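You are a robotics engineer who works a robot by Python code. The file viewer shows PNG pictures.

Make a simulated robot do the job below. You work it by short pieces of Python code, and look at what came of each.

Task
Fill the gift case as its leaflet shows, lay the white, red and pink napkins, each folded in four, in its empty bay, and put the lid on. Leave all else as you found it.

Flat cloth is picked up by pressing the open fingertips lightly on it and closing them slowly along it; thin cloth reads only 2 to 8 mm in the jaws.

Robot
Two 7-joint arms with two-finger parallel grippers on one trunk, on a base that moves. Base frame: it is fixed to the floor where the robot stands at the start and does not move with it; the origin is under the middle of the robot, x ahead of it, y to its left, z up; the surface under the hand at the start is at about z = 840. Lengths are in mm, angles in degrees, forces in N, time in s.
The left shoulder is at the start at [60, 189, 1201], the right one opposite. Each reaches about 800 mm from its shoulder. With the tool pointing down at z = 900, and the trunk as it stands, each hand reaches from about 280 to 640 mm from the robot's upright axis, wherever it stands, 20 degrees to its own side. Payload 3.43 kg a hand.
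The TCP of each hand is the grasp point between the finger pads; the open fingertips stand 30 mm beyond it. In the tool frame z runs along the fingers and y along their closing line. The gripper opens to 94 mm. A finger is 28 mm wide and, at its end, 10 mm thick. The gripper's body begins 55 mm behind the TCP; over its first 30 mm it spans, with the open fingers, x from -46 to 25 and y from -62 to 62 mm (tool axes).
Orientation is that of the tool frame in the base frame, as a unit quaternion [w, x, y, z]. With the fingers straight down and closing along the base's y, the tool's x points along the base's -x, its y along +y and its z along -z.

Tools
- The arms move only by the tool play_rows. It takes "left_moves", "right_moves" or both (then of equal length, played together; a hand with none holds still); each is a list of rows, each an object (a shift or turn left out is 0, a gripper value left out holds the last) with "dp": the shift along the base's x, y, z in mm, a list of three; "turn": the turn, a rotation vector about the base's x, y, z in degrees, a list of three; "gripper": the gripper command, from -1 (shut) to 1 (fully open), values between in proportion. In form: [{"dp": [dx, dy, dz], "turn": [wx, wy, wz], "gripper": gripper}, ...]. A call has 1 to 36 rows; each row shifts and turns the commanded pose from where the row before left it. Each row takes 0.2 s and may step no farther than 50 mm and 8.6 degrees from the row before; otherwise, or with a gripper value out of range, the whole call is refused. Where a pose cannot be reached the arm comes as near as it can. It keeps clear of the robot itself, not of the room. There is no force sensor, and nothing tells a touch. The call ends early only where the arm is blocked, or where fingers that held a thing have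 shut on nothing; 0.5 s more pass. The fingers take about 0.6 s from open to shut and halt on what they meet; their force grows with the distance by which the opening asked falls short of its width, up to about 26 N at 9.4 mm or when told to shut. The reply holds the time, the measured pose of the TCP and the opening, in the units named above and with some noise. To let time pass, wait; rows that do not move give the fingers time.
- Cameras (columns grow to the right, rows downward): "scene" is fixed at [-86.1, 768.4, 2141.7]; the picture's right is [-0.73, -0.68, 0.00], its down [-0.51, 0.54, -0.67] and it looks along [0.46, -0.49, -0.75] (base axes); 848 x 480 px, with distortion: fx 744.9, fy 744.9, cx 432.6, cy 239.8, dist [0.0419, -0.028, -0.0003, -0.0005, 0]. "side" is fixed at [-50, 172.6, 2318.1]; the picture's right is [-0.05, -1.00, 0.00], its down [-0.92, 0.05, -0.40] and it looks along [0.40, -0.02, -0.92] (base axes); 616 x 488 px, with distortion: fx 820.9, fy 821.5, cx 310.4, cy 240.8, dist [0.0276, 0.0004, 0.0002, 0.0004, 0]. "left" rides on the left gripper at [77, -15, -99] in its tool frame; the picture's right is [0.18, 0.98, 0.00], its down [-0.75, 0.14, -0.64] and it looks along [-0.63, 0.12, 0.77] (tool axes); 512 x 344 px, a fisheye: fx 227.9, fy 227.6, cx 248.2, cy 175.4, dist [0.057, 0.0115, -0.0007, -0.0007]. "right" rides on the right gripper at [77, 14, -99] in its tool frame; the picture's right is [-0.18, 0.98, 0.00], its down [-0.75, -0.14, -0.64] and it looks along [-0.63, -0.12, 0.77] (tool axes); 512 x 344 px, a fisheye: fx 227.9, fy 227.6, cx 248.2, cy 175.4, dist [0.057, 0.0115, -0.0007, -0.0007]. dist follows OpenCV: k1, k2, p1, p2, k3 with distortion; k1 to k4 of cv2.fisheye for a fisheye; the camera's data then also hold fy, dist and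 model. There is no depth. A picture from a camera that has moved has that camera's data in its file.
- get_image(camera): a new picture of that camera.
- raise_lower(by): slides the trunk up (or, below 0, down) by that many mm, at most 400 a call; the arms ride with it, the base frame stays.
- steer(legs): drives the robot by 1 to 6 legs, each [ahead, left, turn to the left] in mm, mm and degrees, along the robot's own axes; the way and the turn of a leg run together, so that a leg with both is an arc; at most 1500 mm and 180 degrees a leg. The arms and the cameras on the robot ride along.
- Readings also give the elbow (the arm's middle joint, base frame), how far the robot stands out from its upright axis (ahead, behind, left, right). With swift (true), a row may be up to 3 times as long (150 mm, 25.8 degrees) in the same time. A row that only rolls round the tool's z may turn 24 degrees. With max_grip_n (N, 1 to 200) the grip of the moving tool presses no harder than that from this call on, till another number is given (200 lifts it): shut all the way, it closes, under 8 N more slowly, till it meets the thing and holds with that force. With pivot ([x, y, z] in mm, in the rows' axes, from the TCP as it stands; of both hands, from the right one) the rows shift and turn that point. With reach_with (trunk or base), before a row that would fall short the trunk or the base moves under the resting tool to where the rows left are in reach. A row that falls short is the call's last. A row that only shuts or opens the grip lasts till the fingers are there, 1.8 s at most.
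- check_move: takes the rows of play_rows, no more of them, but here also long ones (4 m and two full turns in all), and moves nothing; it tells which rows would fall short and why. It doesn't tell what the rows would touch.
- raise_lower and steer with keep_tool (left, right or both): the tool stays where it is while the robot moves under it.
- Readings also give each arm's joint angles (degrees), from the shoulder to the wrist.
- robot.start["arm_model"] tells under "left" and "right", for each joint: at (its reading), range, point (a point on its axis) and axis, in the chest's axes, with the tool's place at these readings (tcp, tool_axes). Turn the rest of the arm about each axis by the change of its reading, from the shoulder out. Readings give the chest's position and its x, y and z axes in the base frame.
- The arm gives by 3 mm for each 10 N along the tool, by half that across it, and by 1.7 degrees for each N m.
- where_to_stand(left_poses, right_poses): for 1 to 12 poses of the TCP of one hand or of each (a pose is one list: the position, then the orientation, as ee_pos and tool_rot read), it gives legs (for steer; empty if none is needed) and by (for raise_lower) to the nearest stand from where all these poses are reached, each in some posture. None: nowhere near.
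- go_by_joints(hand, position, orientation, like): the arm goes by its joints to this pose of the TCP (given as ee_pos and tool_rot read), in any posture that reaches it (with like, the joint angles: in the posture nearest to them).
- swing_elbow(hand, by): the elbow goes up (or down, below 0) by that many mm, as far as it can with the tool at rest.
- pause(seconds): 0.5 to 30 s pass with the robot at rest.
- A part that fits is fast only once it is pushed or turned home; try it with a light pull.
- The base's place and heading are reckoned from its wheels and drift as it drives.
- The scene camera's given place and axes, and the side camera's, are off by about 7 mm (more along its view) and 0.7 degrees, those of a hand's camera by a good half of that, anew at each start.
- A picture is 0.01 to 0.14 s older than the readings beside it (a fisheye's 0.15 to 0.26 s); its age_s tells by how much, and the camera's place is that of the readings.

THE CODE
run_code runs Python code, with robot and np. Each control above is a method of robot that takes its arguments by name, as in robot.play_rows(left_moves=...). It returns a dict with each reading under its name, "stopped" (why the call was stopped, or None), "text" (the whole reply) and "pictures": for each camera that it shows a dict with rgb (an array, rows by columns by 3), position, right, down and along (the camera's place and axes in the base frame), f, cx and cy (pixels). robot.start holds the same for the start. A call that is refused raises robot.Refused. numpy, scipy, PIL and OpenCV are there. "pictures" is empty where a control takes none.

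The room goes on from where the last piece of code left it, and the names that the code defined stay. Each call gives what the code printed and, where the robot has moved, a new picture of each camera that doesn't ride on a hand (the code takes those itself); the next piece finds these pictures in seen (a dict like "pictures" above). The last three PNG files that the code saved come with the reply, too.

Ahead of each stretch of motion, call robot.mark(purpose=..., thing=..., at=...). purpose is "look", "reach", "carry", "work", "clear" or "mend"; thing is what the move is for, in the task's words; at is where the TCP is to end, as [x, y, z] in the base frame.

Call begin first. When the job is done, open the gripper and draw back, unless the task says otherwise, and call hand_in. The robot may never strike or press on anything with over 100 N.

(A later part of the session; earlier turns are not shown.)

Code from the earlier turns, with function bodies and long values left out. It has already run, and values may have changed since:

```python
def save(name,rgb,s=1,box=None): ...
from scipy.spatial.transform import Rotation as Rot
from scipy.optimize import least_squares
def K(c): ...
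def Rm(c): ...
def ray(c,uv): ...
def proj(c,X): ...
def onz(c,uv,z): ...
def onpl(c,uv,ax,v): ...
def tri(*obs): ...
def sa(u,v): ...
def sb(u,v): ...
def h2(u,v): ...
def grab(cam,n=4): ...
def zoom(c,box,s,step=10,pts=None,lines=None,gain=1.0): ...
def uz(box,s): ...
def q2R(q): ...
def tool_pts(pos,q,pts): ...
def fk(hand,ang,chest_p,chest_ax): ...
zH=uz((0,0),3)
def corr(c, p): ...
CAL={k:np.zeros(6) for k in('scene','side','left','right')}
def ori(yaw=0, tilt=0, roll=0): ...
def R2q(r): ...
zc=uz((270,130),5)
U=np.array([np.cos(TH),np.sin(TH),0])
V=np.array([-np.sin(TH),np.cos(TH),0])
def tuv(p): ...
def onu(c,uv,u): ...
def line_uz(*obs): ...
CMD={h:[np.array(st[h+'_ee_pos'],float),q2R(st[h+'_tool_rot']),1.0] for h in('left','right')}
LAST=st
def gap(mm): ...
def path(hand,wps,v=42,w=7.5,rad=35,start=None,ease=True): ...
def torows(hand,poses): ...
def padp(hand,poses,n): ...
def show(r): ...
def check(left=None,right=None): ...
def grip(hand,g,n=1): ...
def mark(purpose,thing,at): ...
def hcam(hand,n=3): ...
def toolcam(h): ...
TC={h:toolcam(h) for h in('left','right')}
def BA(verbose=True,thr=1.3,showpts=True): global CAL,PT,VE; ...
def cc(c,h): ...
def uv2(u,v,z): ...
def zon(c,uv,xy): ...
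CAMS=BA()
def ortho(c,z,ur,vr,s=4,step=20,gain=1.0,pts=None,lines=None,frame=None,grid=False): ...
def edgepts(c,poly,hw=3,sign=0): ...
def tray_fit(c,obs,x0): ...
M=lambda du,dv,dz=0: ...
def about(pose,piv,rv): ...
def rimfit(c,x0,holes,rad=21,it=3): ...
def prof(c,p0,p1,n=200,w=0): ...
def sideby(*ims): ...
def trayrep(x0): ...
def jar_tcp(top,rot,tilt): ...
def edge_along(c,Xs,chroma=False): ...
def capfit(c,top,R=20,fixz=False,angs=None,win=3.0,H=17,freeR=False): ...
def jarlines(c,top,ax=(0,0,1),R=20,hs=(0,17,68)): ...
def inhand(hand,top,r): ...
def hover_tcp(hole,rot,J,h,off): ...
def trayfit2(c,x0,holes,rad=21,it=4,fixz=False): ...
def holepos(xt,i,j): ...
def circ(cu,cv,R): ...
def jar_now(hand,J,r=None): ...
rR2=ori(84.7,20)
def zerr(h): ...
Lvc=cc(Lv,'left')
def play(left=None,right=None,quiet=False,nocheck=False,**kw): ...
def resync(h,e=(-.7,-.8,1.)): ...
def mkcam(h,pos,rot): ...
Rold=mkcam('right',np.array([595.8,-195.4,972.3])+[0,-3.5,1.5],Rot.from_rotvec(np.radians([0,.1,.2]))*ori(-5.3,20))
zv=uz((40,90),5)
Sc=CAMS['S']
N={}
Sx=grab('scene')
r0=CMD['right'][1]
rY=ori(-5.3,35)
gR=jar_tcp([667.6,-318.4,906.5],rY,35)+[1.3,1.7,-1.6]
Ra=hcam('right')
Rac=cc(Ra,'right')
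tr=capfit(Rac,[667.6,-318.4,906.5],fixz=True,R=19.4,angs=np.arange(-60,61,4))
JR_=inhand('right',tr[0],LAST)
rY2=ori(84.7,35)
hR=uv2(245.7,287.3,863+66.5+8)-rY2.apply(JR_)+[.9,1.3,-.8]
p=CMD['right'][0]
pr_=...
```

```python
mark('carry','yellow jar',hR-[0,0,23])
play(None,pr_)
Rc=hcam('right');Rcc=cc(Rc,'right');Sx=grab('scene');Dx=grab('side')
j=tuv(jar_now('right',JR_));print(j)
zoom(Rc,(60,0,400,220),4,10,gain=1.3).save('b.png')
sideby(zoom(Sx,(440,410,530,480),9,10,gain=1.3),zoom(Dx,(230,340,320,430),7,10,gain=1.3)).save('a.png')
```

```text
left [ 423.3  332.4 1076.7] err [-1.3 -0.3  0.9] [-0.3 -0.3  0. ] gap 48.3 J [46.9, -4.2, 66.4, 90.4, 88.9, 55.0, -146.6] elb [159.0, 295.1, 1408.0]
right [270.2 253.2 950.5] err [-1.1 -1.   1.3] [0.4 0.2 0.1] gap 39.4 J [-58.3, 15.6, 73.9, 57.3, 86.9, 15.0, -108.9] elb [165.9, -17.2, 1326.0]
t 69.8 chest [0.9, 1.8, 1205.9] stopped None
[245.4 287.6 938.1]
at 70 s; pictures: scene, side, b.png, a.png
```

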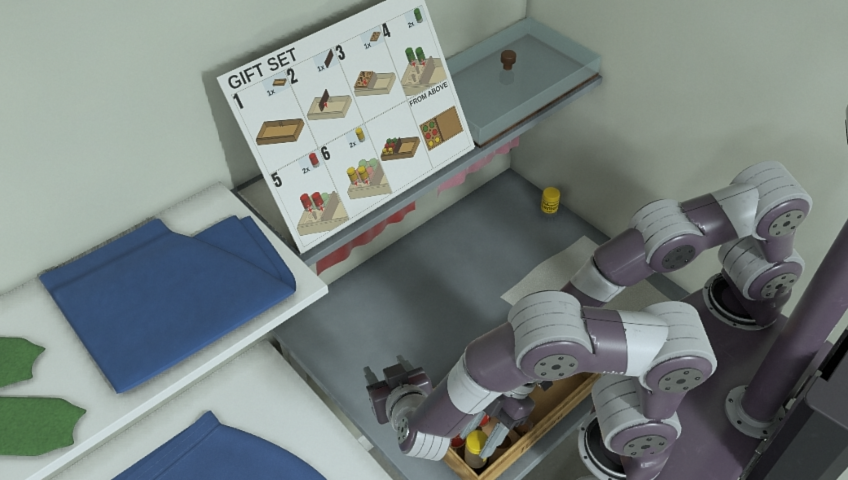

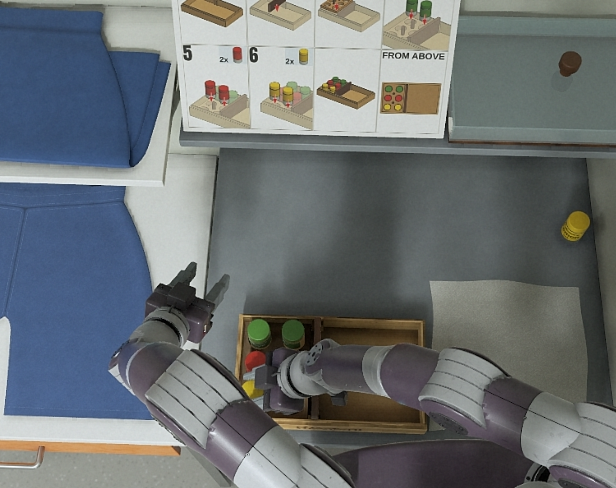

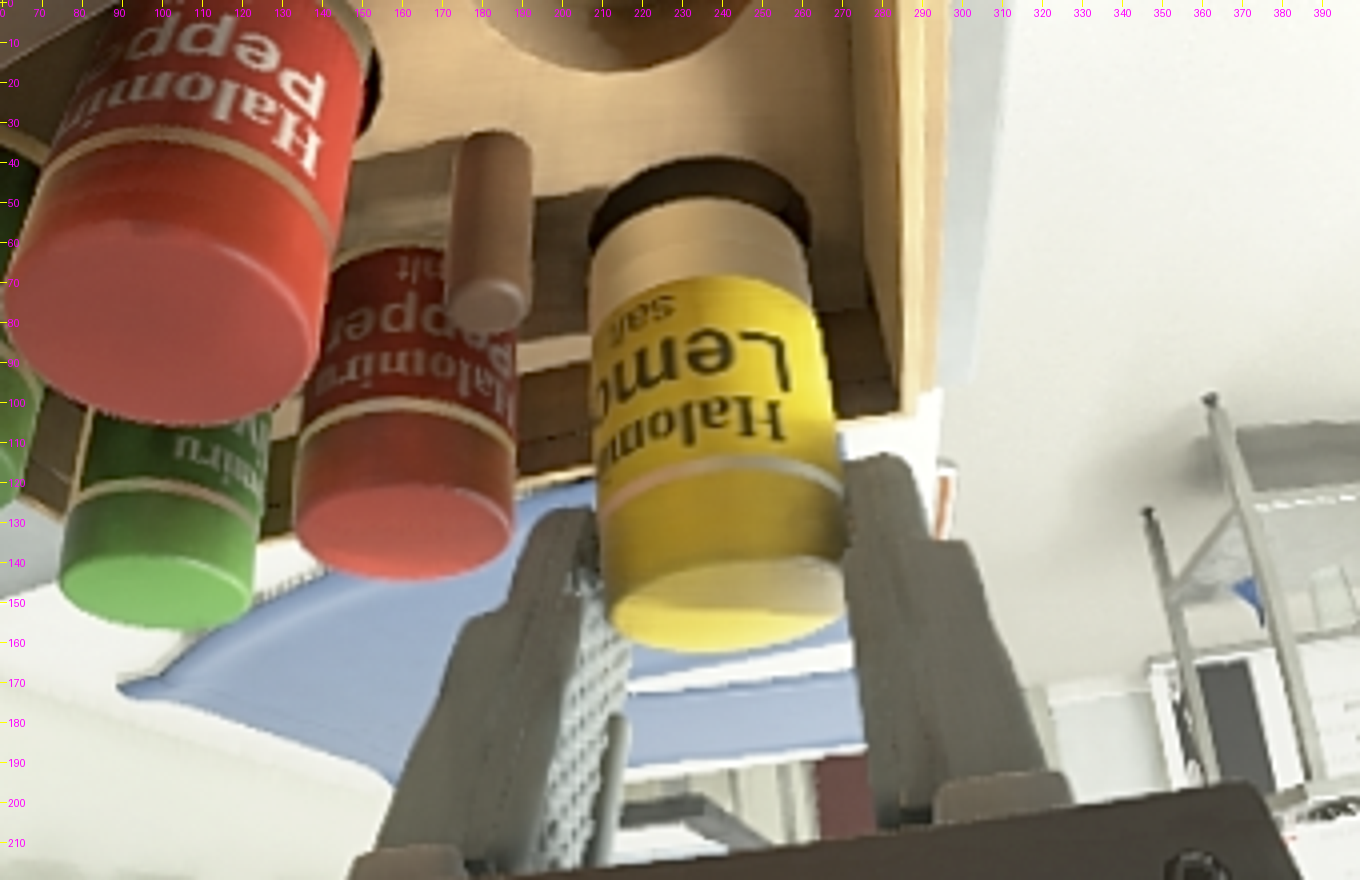

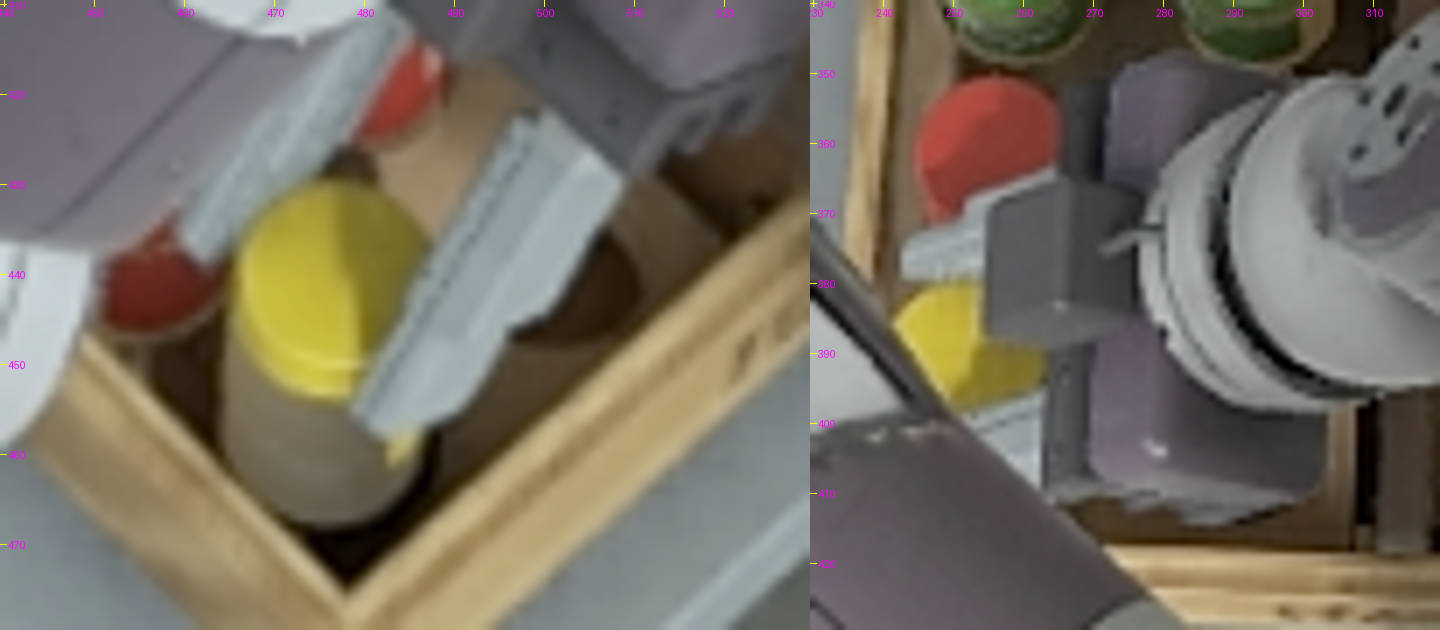

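```python
xr2,n,e=trayfit2(Rcc,np.r_[uv2(304,257,862),0],[((-1,1),range(190,351,4)),((-1,-1),range(45,136,4))]);print(tuv(xr2[:3]),np.degrees(xr2[3]),n,e)
h=tuv(holepos(xr2,-1,1));print(h,j)
sideby(ortho(Rcc,xr2[2],(215,295),(230,310),8,10,gain=1.2,lines=[circ(*tuv(holepos(xr2,i,jj))[:2],21) for i in(1,0,-1) for jj in(1,-1)]),ortho(Rcc,j[2]-66.5,(h[0]-28,h[0]+28),(h[1]-30,h[1]+25),12,5,gain=1.3,lines=[circ(j[0],j[1],19.6)])).save('a.png')
Sxc=CAMS['S']|{'rgb':Sx['rgb']}
sideby(*[ortho(Sxc,z,(215,295),(250,330),6,10,gain=1.3) for z in(863,872,938.5)]).save('b.png')
```

```text
[303.8 258.9 860.6] -0.2691463553417444 64 0.0941885176244245
[245.9 290.1 860.6] [245.4 287.6 938.1]
at 70 s; pictures: a.png, b.png
```

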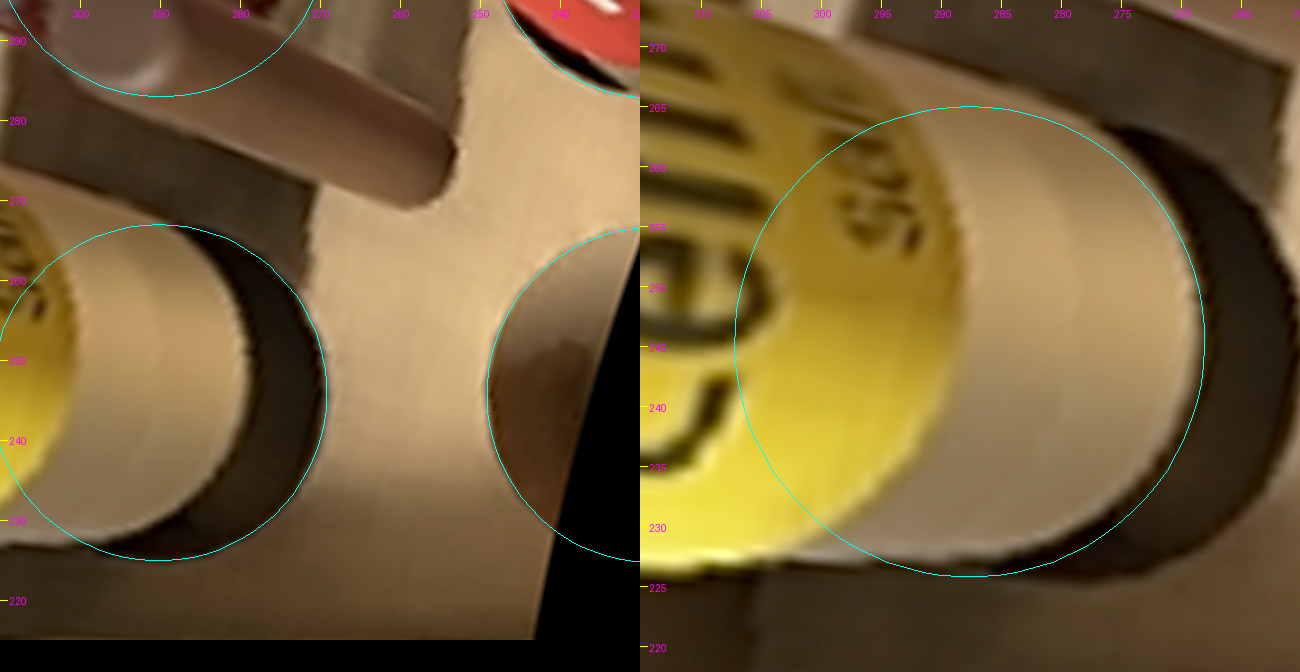

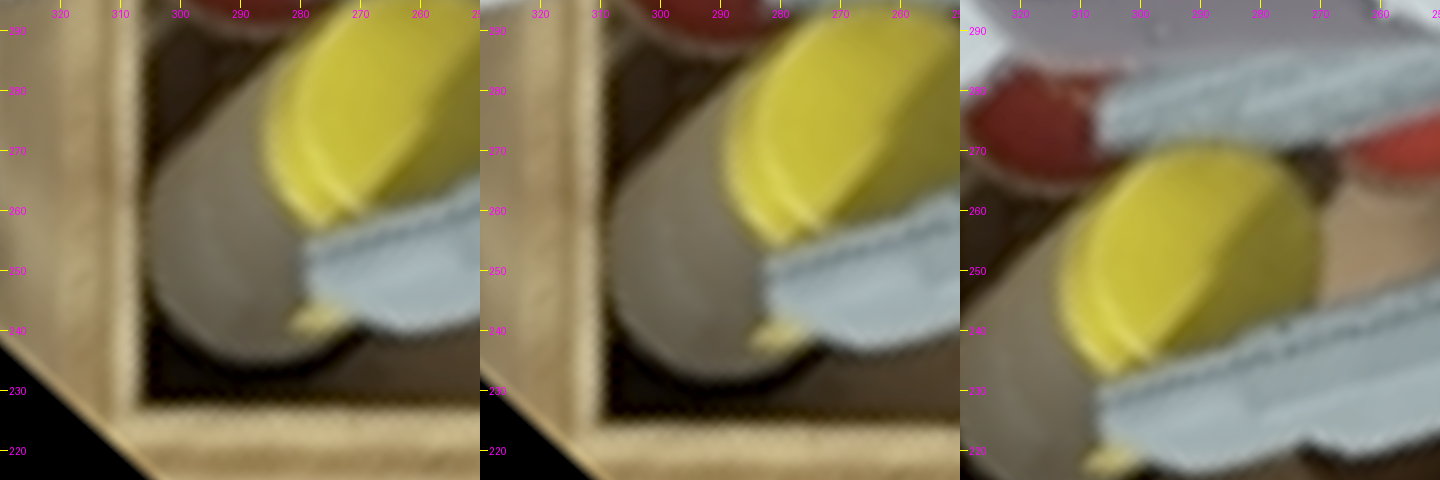

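```python
Dxc=CAMS['D']|{'rgb':Dx['rgb']};Dpc=CAMS['D']|{'rgb':seen['side']['rgb']}
def capfull(c,top,angs,R=19.4):
    x=np.array(top,float)
    for it in range(3):
        ds=np.arange(-4,4.01,.2);pts=[]
        for a in np.radians(angs):
            uv,s=edge_along(c,x+M(np.cos(a),np.sin(a))*(R+ds[:,None]))
            if uv is not None and s>5: pts.append(onz(c,uv,x[2]))
        pts=np.array(pts);s=least_squares(lambda y:np.linalg.norm(pts[:,:2]-y,axis=1)-R,x[:2],loss='soft_l1',f_scale=.3);x[:2]=s.x
    return tuv(x)
print('red L',capfull(Dxc,uv2(309,286,916),range(-70,100,5)),'green L',capfull(Dxc,uv2(367,286,916),range(-90,91,5)),'green R',capfull(Dxc,uv2(367,224,916),range(-90,91,5)))
print('yellow',capfull(Dxc,uv2(251,288,938.5),list(range(0,80,5))+list(range(140,220,5))))
sideby(*[ortho(Dxc,z,(205,400),(180,335),4.2,10,gain=1.3) for z in(916,938.5)]).save('a.png')
```

```text
red L [307.9 287.9 916. ] green L [366.4 287.2 916. ] green R [368.6 226.2 916. ]
yellow [252.4 288.5 938.5]
at 70 s; pictures: a.png
```

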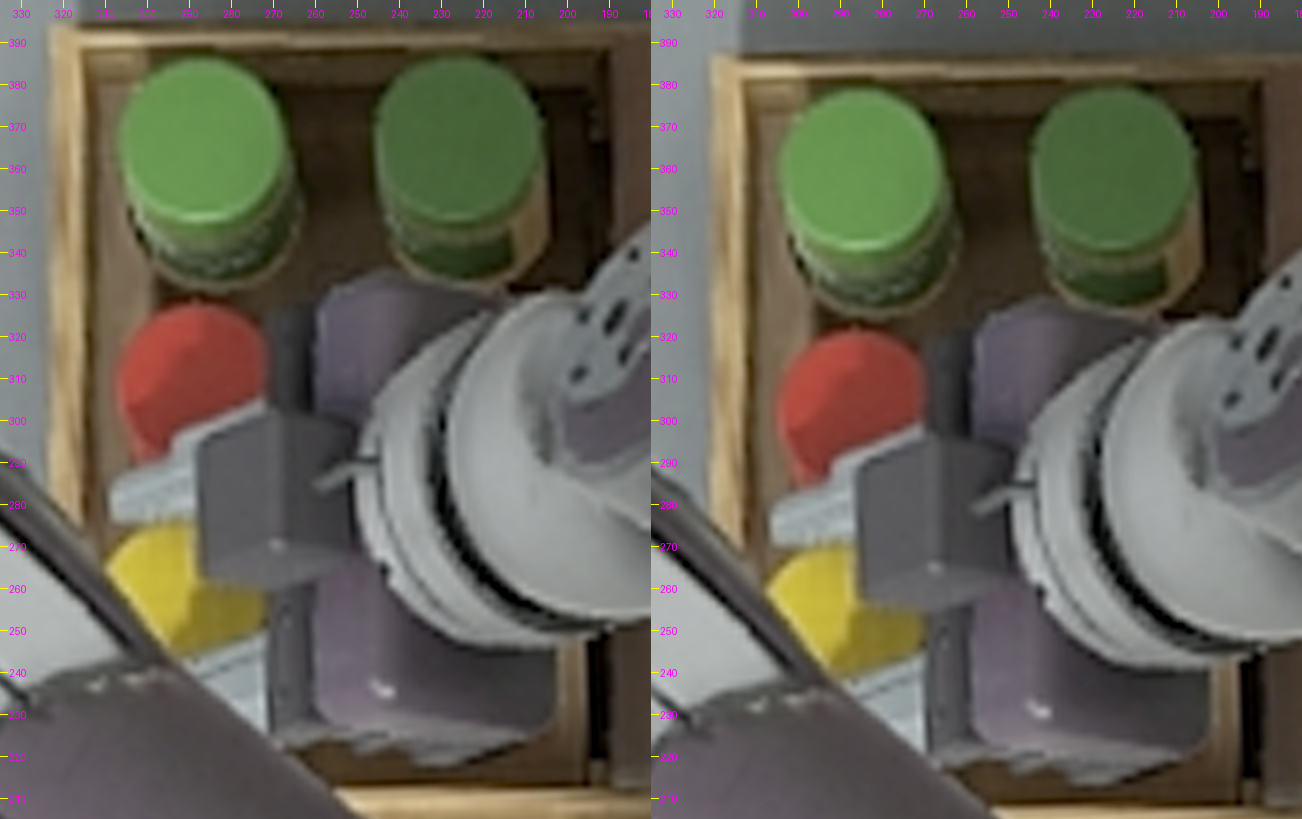

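```python
r0=CMD['right'][1];p=CMD['right'][0]-0.3*U
play(None,[(p-[0,0,3],r0,-1),(p-[0,0,8],r0,-1),(p-[0,0,14],r0,-1)])
if zerr('right')<2.2:
    p[2]=925.5
    play(None,path('right',[(p,)],v=6))
Rc=hcam('right');zoom(Rc,(60,0,400,220),4,10,gain=1.3).save('b.png')
```

```text
left [ 423.4  332.7 1076.6] err [-1.2  0.   0.8] [-0.4 -0.3  0.1] gap 48.3 J [46.9, -4.2, 66.4, 90.4, 88.9, 55.0, -146.6] elb [159.0, 295.1, 1408.0]
right [270.3 253.4 937.1] err [-0.7 -0.8  1.9] [0.3 0.2 0.2] gap 39.4 J [-58.3, 17.2, 76.2, 53.7, 88.3, 15.1, -110.3] elb [166.9, -16.0, 1314.1]
t 70.8 chest [1.0, 2.0, 1205.9] stopped None
left [ 423.1  332.5 1076.8] err [-1.5 -0.2  1. ] [-0.3 -0.3  0. ] gap 48.3 J [46.9, -4.2, 66.4, 90.4, 88.9, 55.0, -146.6] elb [159.0, 295.1, 1408.0]
right [270.3 253.3 928.5] err [-0.7 -0.9  3. ] [0.4 0.3 0.1] gap 39.4 J [-58.2, 18.3, 77.8, 51.2, 89.3, 15.2, -111.3] elb [167.0, -14.9, 1305.9]
t 71.6 chest [0.7, 1.8, 1205.9] stopped None
at 72 s; pictures: scene, side, b.png
```

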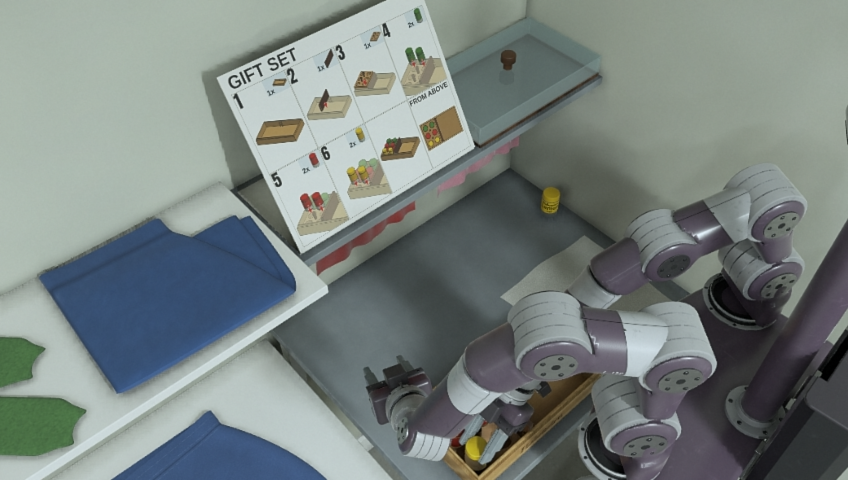

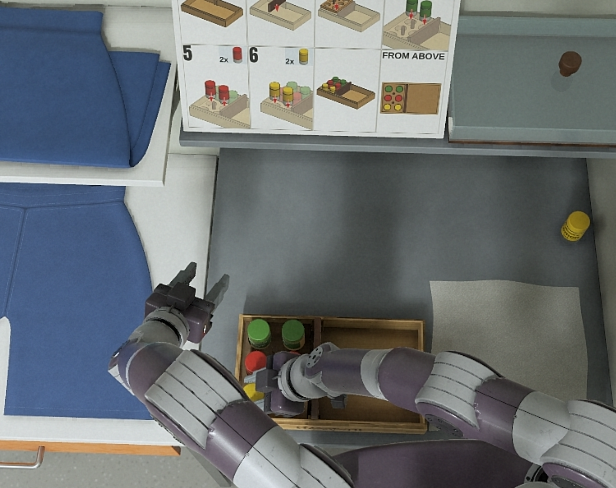

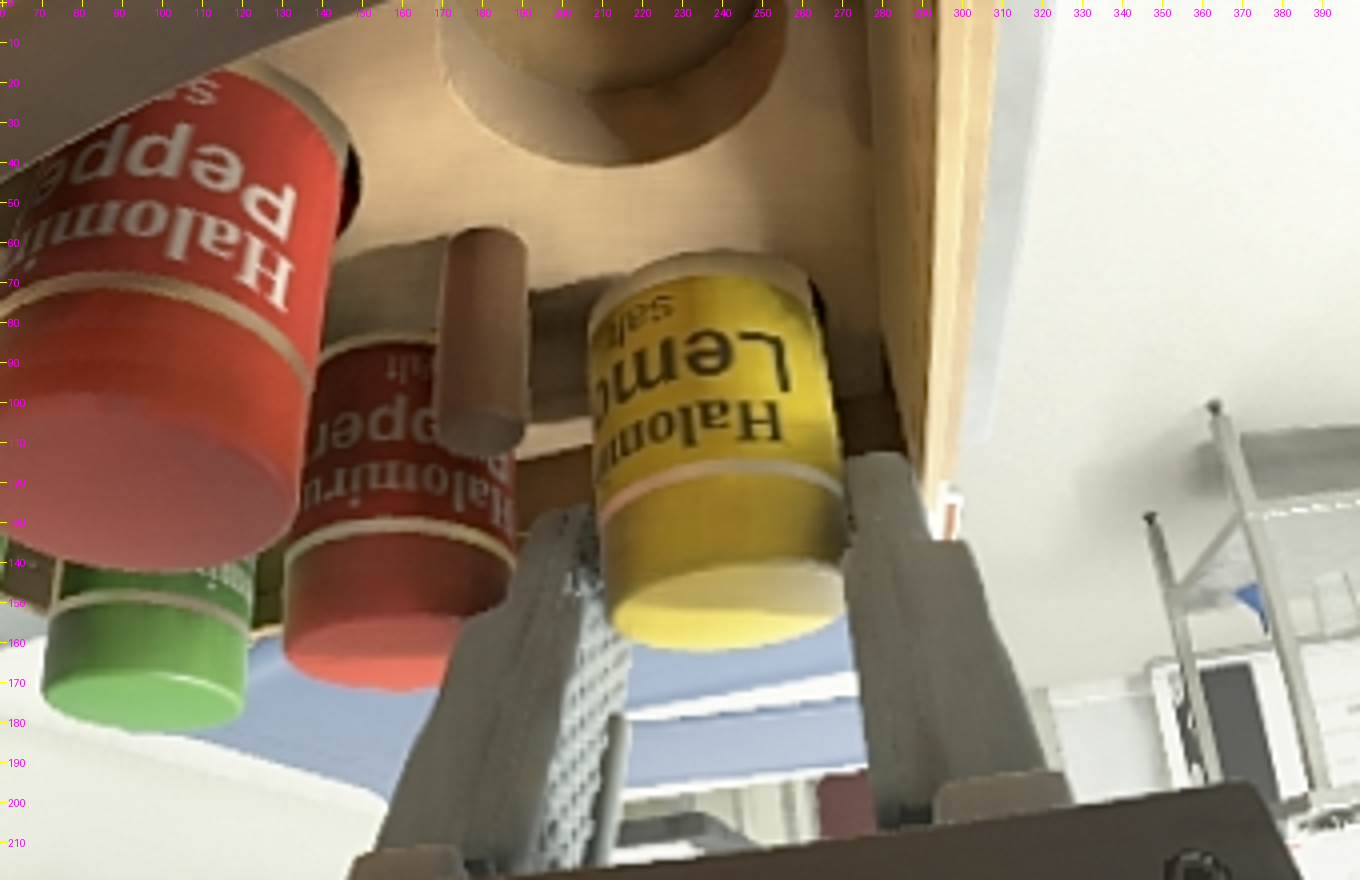

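```python
p=CMD['right'][0].copy();p[2]=927;r0=CMD['right'][1]
mark('clear','yellow jar',p+[0,0,50])
play(None,[(p,r0,gap(45.5))],quiet=True)
rN=ori(-68,20);gR=jar_tcp([570,-350.3,906.5],rN,20)+[.9,1.6,-1.1];print(gR)
pr_=path('right',[(p+[0,-12,52],None,gap(48)),([400,-20,1000],ori(10,25),gap(58)),(gR+[-25,45,52],rN),(gR+[-4,9,18],None,gap(56))],v=44,w=8.2,rad=28)
mark('reach','yellow jar',gR)
play(None,pr_)
Ra=hcam('right');Rac=cc(Ra,'right')
tr=capfit(Rac,[570,-350.3,906.5],fixz=True,R=19.4,win=4,angs=np.arange(-70,71,4));print(tr,inhand('right',tr[0],LAST))
zoom(Ra,(0,0,512,344),3,20,lines=jarlines(Rac,tr[0],R=19.6,hs=(0,14,67)),gain=1.1).save('b.png')
```

```text
[ 568.1 -341.8  918.6]
left [ 423.8  331.8 1077. ] err [-0.8 -0.9  1.2] [-0.3 -0.2 -0. ] gap 48.3 J [47.2, -4.0, 66.6, 90.2, 88.9, 55.1, -147.0] elb [158.9, 296.0, 1409.0]
right [ 563.2 -334.7  938.4] err [-0.9 -1.9  1.8] [-0.2  0.2  0.2] gap 57.3 J [9.6, 48.5, 28.1, 63.3, 148.0, -33.5, -95.9] elb [336.9, -235.9, 1317.1]
t 77.4 chest [2.1, -0.0, 1208.1] stopped None
(array([ 566. , -348.3,  906.5]), 19.4, 36, 0.09322155780487407) [-1.9 -2.4 34.7]
at 77 s; pictures: scene, side, b.png
```

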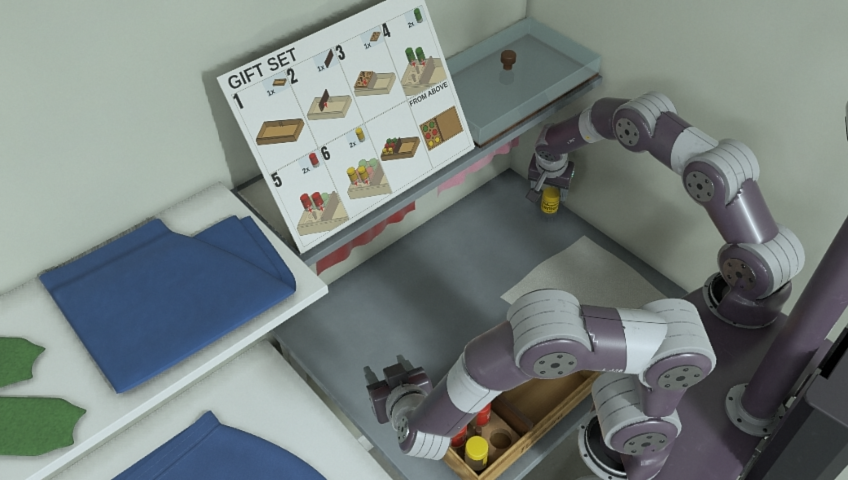

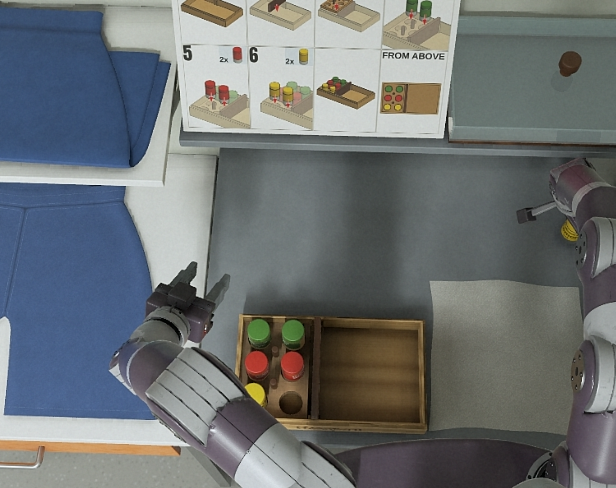

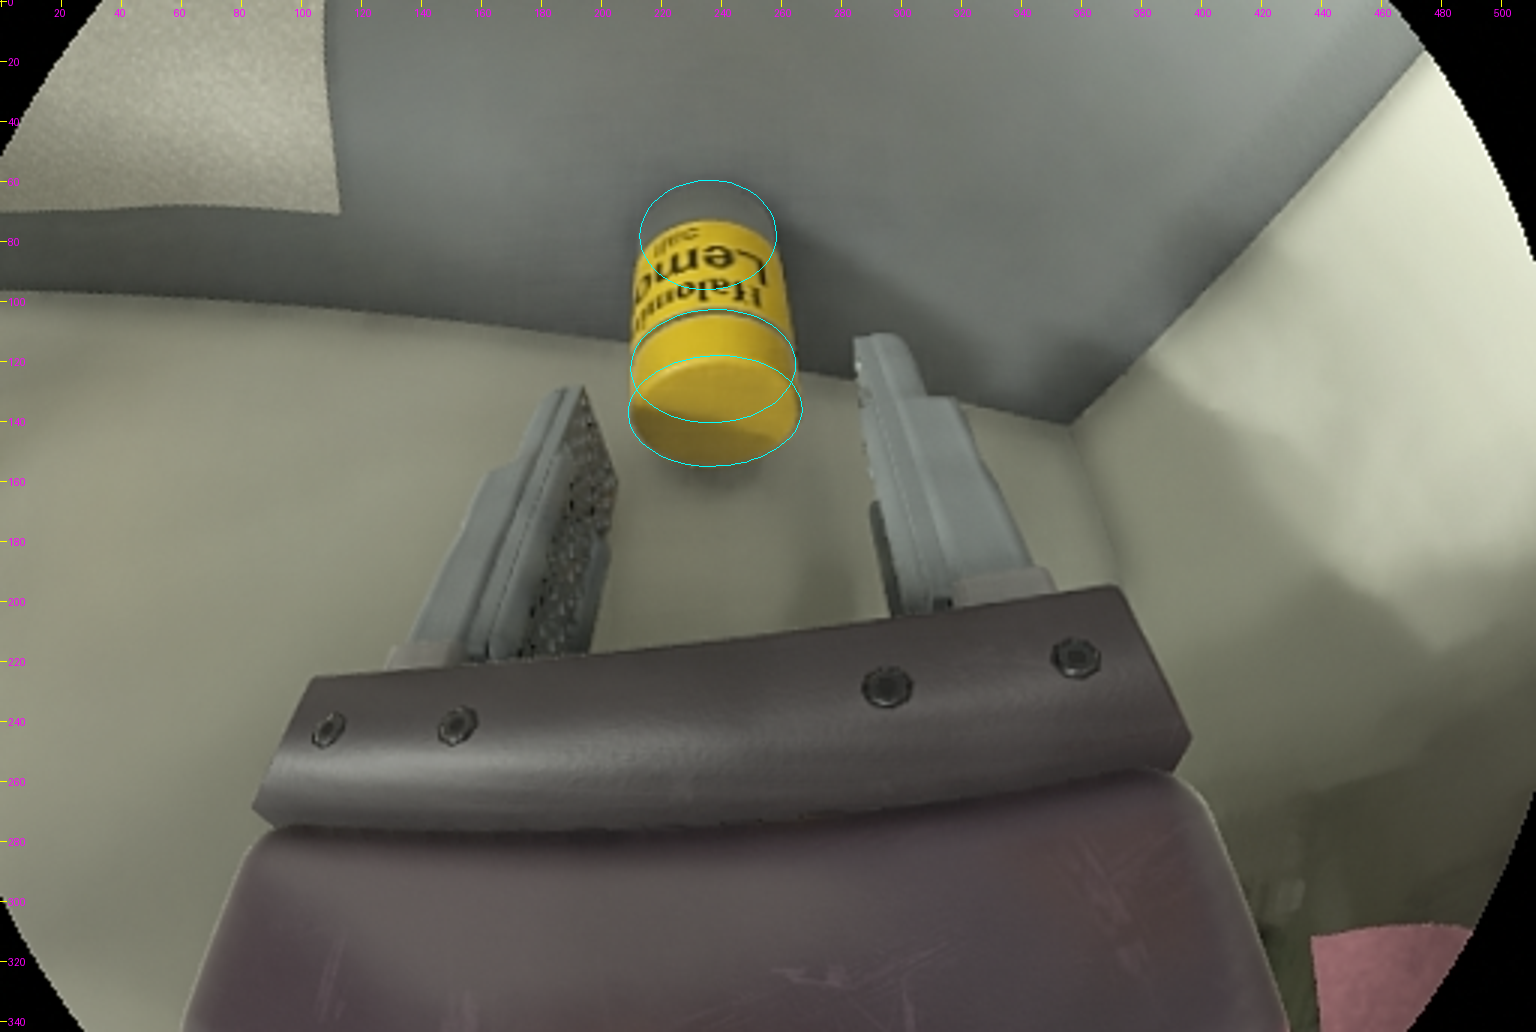

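```python
gR=jar_tcp([566,-348.3,906.5],rN,20)+[.9,1.9,-1.6]
play(None,path('right',[(gR,None,gap(54))],v=12),quiet=True)
play(None,grip('right',-1))
Ra=hcam('right');Rac=cc(Ra,'right')
tr=capfit(Rac,[566,-348.3,906.5],fixz=True,R=19.4,angs=np.arange(-60,61,4));JR_=inhand('right',tr[0],LAST);print(tr,JR_)
zoom(Ra,(160,30,340,200),6,10,lines=jarlines(Rac,tr[0],R=19.6,hs=(0,14,67)),gain=1.1).save('b.png')
hR=uv2(245.5,226.3,863+66.5+8)-rR2.apply(JR_)+[.9,1.2,-.8];print(hR)
p=CMD['right'][0]
pr_=path('right',[(p+[-8,14,32],),([480,-200,990],ori(-35,20)),([360,20,1015],ori(40,20)),(hR+[2,-35,66],ori(82,20)),(hR+[0,0,50],rR2),(hR,)],v=44,w=8.2,rad=22)
print(len(pr_),check(None,pr_))
```

```text
left [ 423.9  331.8 1077. ] err [-0.7 -0.9  1.2] [-0.3 -0.2 -0. ] gap 48.3 J [47.1, -5.5, 66.8, 90.2, 88.0, 55.1, -145.3] elb [155.9, 292.0, 1404.9]
right [ 563.4 -341.8  920. ] err [-0.7 -2.3  1.9] [0.2 0.1 0.3] gap 39.4 J [10.6, 50.4, 27.9, 62.3, 147.8, -32.5, -96.4] elb [340.0, -241.0, 1300.7]
t 79.4 chest [2.1, 0.4, 1200.7] stopped None
(array([ 567.3, -347.1,  906.5]), 19.4, 31, 0.10747028795458391) [-1.4  1.6 14.9]
[267.2 197.3 950.2]
23 every row is in reach
at 79 s; pictures: scene, side, b.png
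```

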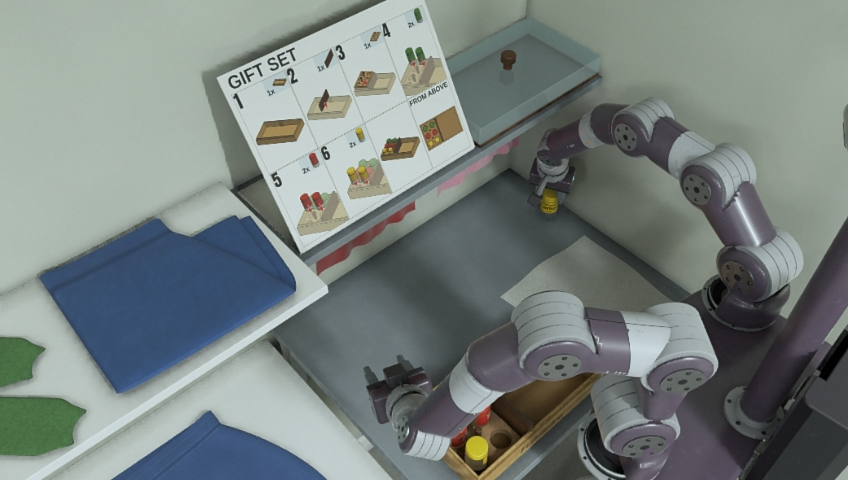

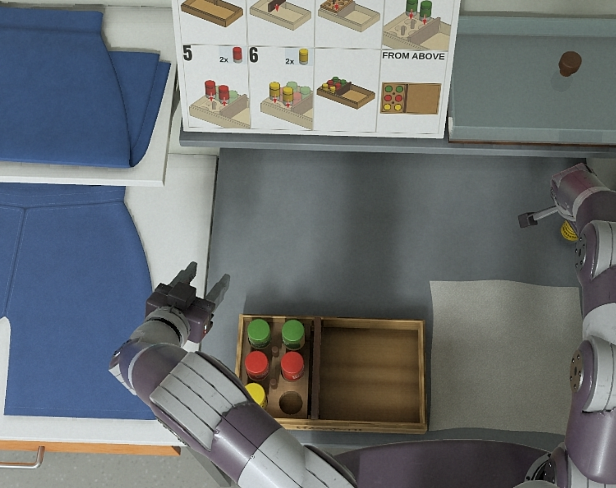

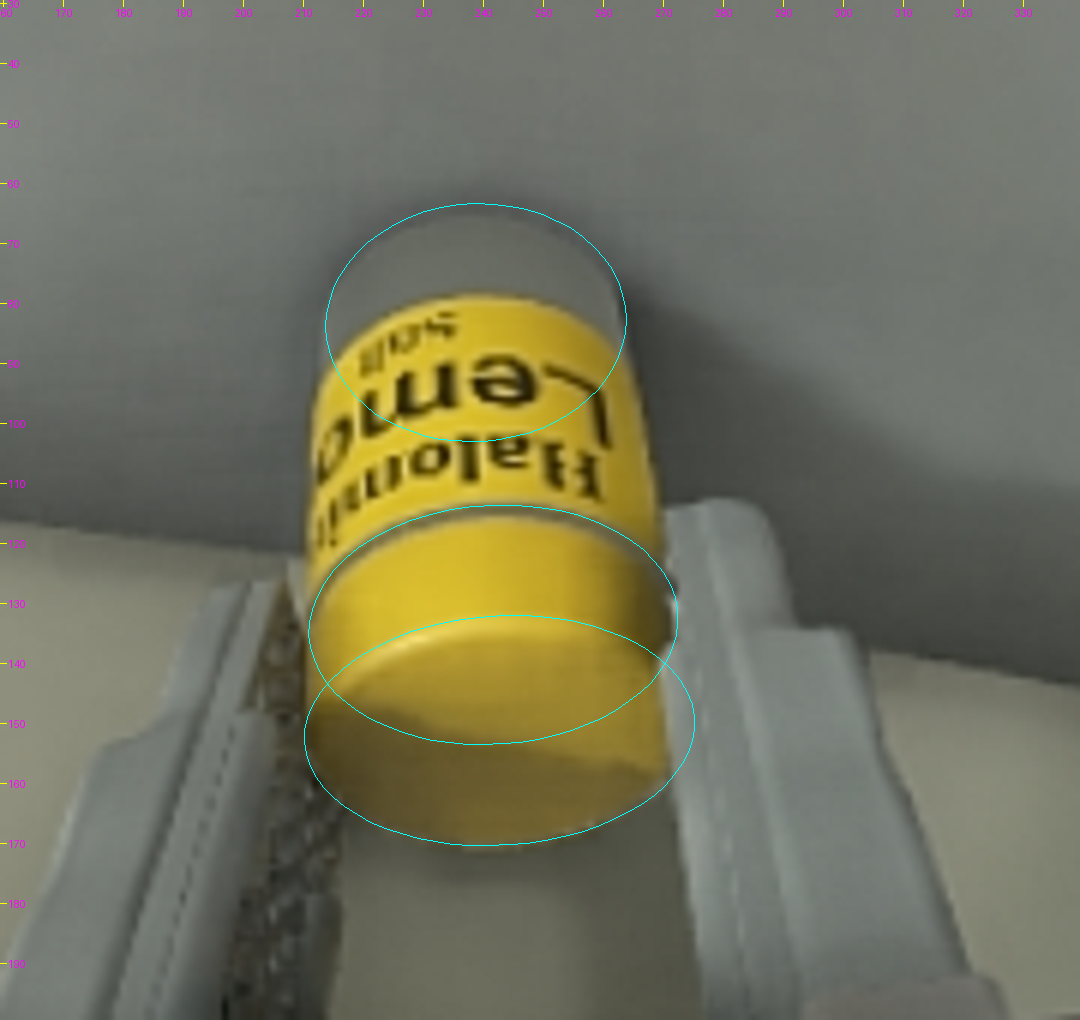

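```python
JR_=np.array([-2.2,0,14.7])
hR=uv2(245.5,226.3,863+66.5+8)-rR2.apply(JR_)+[.9,1.2,-.8]
pr_=path('right',[(p+[-8,14,32],),([480,-200,990],ori(-35,20)),([360,20,1015],ori(40,20)),(hR+[2,-35,66],ori(82,20)),(hR+[0,0,50],rR2),(hR,)],v=44,w=8.2,rad=22)
mark('carry','yellow jar',hR-[0,0,23])
play(None,pr_)
Rc=hcam('right');Rcc=cc(Rc,'right');Sx=grab('scene');Dx=grab('side');Dxc=CAMS['D']|{'rgb':Dx['rgb']};Sxc=CAMS['S']|{'rgb':Sx['rgb']}
jw=jar_now('right',JR_);j=tuv(jw);print(j,tuv(capfit(Rcc,jw,fixz=True,R=19.4,angs=np.arange(-60,61,4))[0]))
zoom(Rc,(60,0,400,220),4,10,gain=1.3,lines=jarlines(Rcc,jw,R=19.6,hs=(0,14,66.5))).save('b.png')
sideby(ortho(Dxc,938.5,(205,340),(180,335),4.2,10,gain=1.3),ortho(Sxc,938.5,(205,340),(180,335),4.2,10,gain=1.3)).save('a.png')
ortho(Rcc,861.5,(205,340),(180,335),6,10,gain=1.3,lines=[circ(245.5,226.3,21)]).save('c.png')
```

```text
left [ 423.5  332.4 1076.7] err [-1.1 -0.3  0.9] [-0.3 -0.3  0. ] gap 48.3 J [46.9, -5.6, 66.8, 90.3, 88.1, 55.0, -145.3] elb [156.0, 291.2, 1405.0]
right [264.7 196.3 951.4] err [-0.9 -0.5  1.6] [ 0.1  0.1 -0. ] gap 39.2 J [-57.8, 43.4, 6.9, 111.6, 89.4, 8.9, -114.8] elb [194.9, 26.0, 1391.1]
t 84.5 chest [1.2, 1.7, 1200.7] stopped None
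[245.4 227.  938.3] [244.5 228.8 938.3]
at 84 s; pictures: scene, side, b.png, a.png, c.png
```

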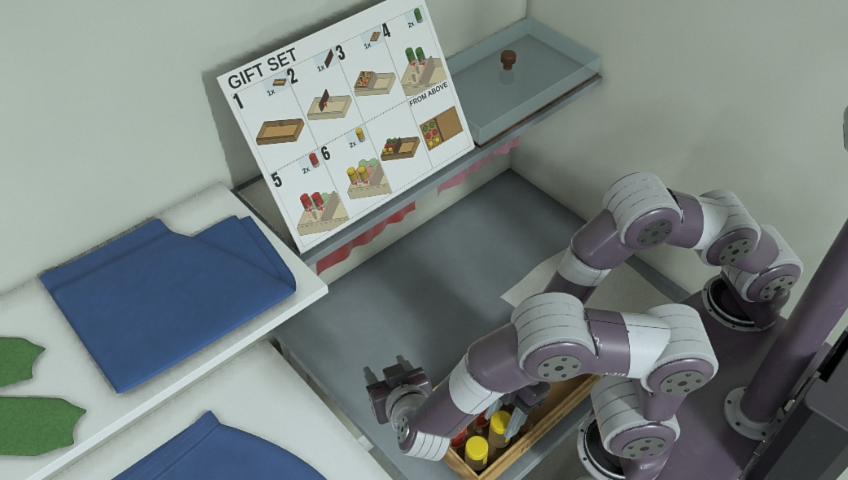

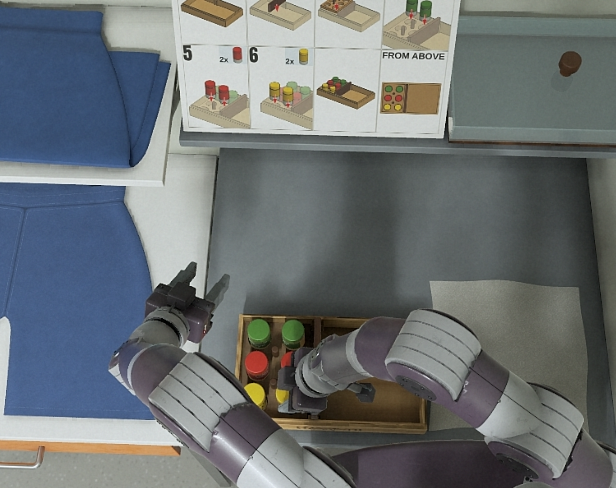

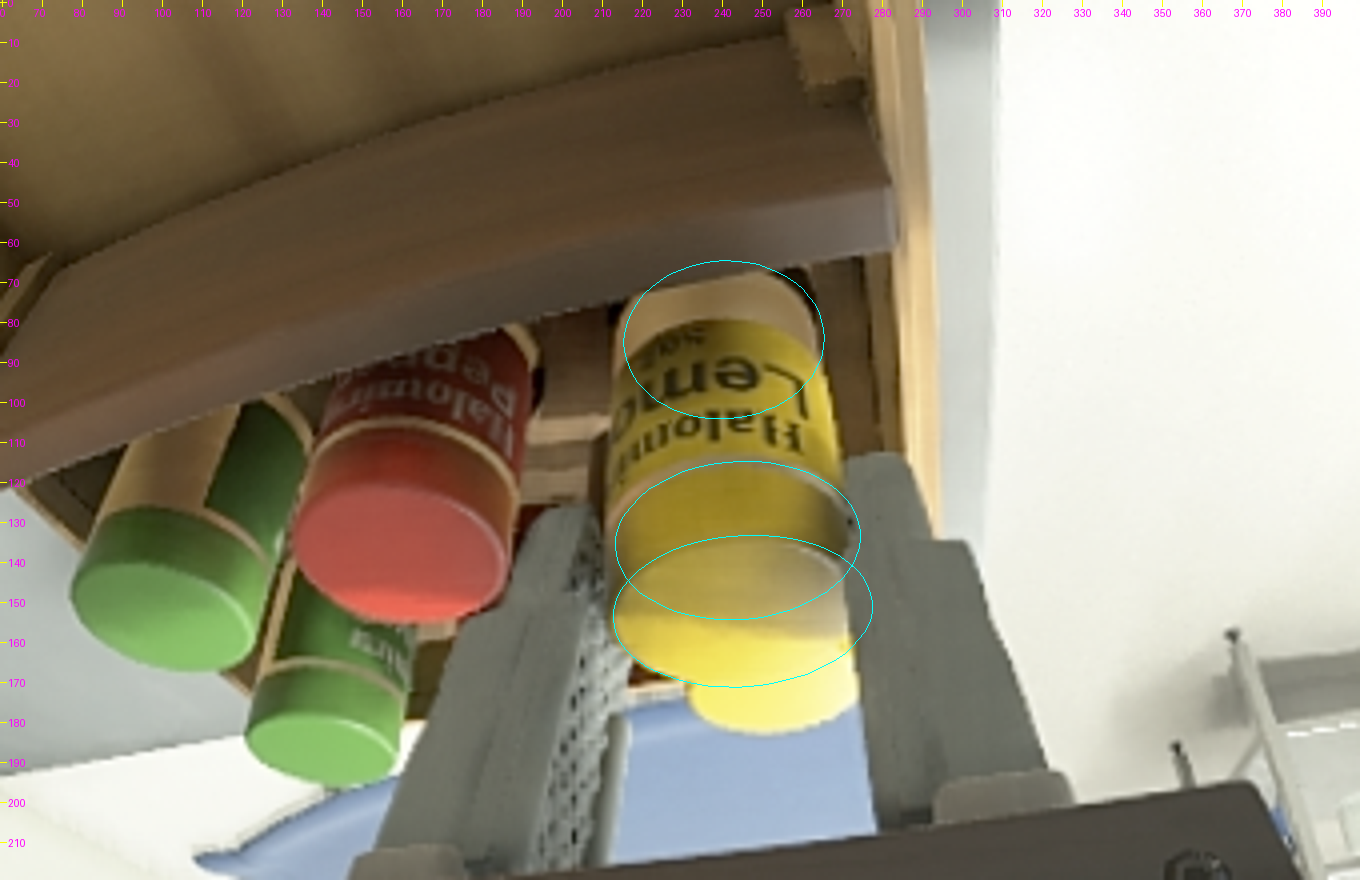

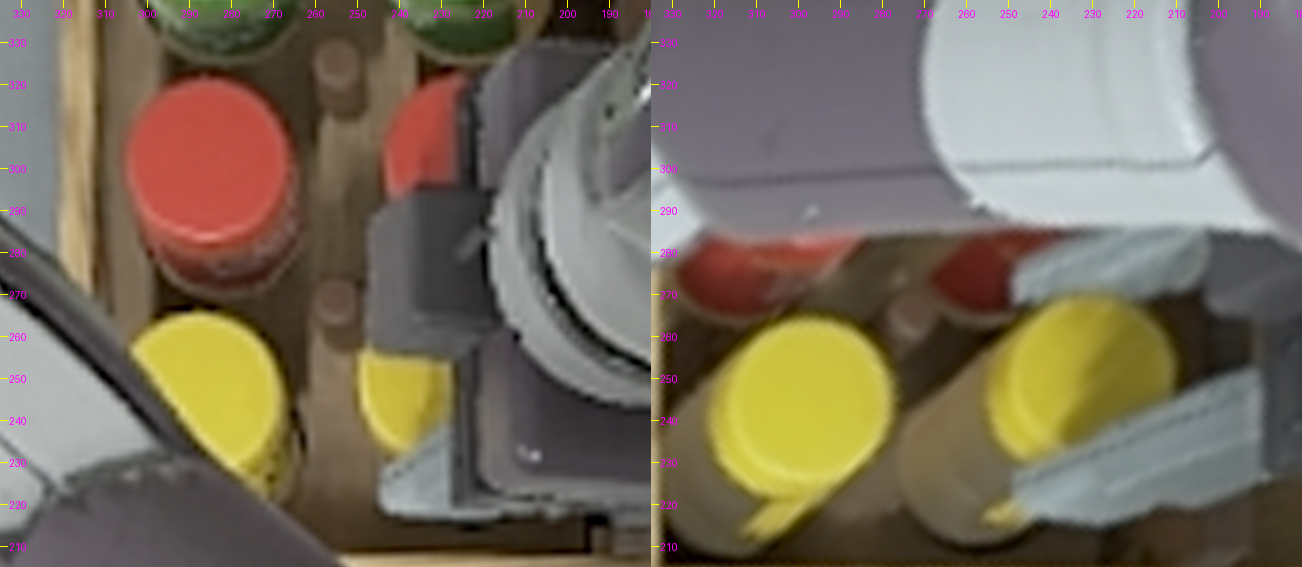

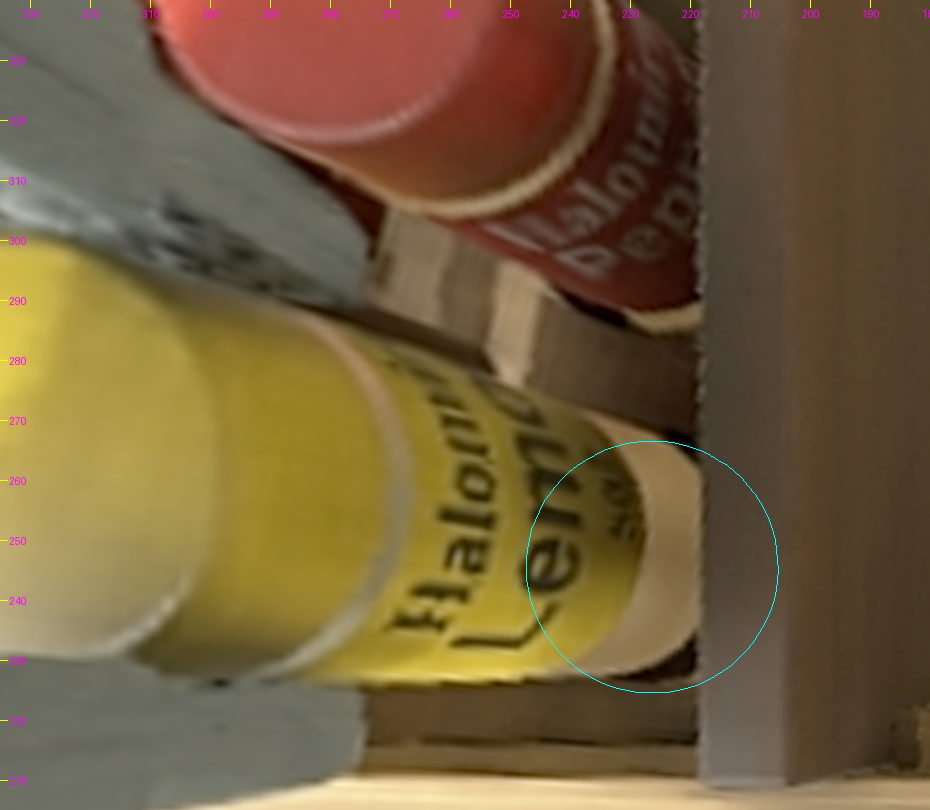

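```python
r0=CMD['right'][1];p=CMD['right'][0]+0.4*U-2.9*V
play(None,[(p-[0,0,1],r0,-1),(p-[0,0,3],r0,-1),(p-[0,0,8],r0,-1),(p-[0,0,14],r0,-1)])
if zerr('right')<2.4:
    p[2]=926
    play(None,path('right',[(p,)],v=6))
Rc=hcam('right');zoom(Rc,(60,0,400,220),4,10,gain=1.3).save('b.png')
```

```text
left [ 423.6  332.7 1076.6] err [-1.   0.   0.8] [-0.4 -0.3  0.1] gap 48.3 J [46.9, -5.6, 66.8, 90.2, 88.1, 55.0, -145.3] elb [156.0, 291.2, 1405.0]
right [264.9 193.7 936.9] err [-0.8 -0.2  1.1] [-0.1  0.1 -0.2] gap 39.2 J [-57.6, 41.7, 14.5, 106.9, 96.6, 9.0, -122.2] elb [197.1, 28.0, 1378.9]
t 85.6 chest [1.3, 1.9, 1200.7] stopped None
left [ 423.1  332.  1076.9] err [-1.5 -0.7  1.1] [-0.3 -0.3  0. ] gap 48.3 J [46.9, -5.5, 66.8, 90.2, 88.1, 55.0, -145.3] elb [156.0, 292.1, 1405.1]
right [264.8 193.2 930. ] err [-0.9 -0.7  4. ] [ 0.1 -0.  -0.1] gap 39.2 J [-57.6, 41.0, 18.2, 104.2, 99.5, 9.1, -125.2] elb [198.1, 28.9, 1373.1]
t 86.4 chest [0.5, 1.1, 1200.7] stopped None
at 86 s; pictures: scene, side, b.png
```

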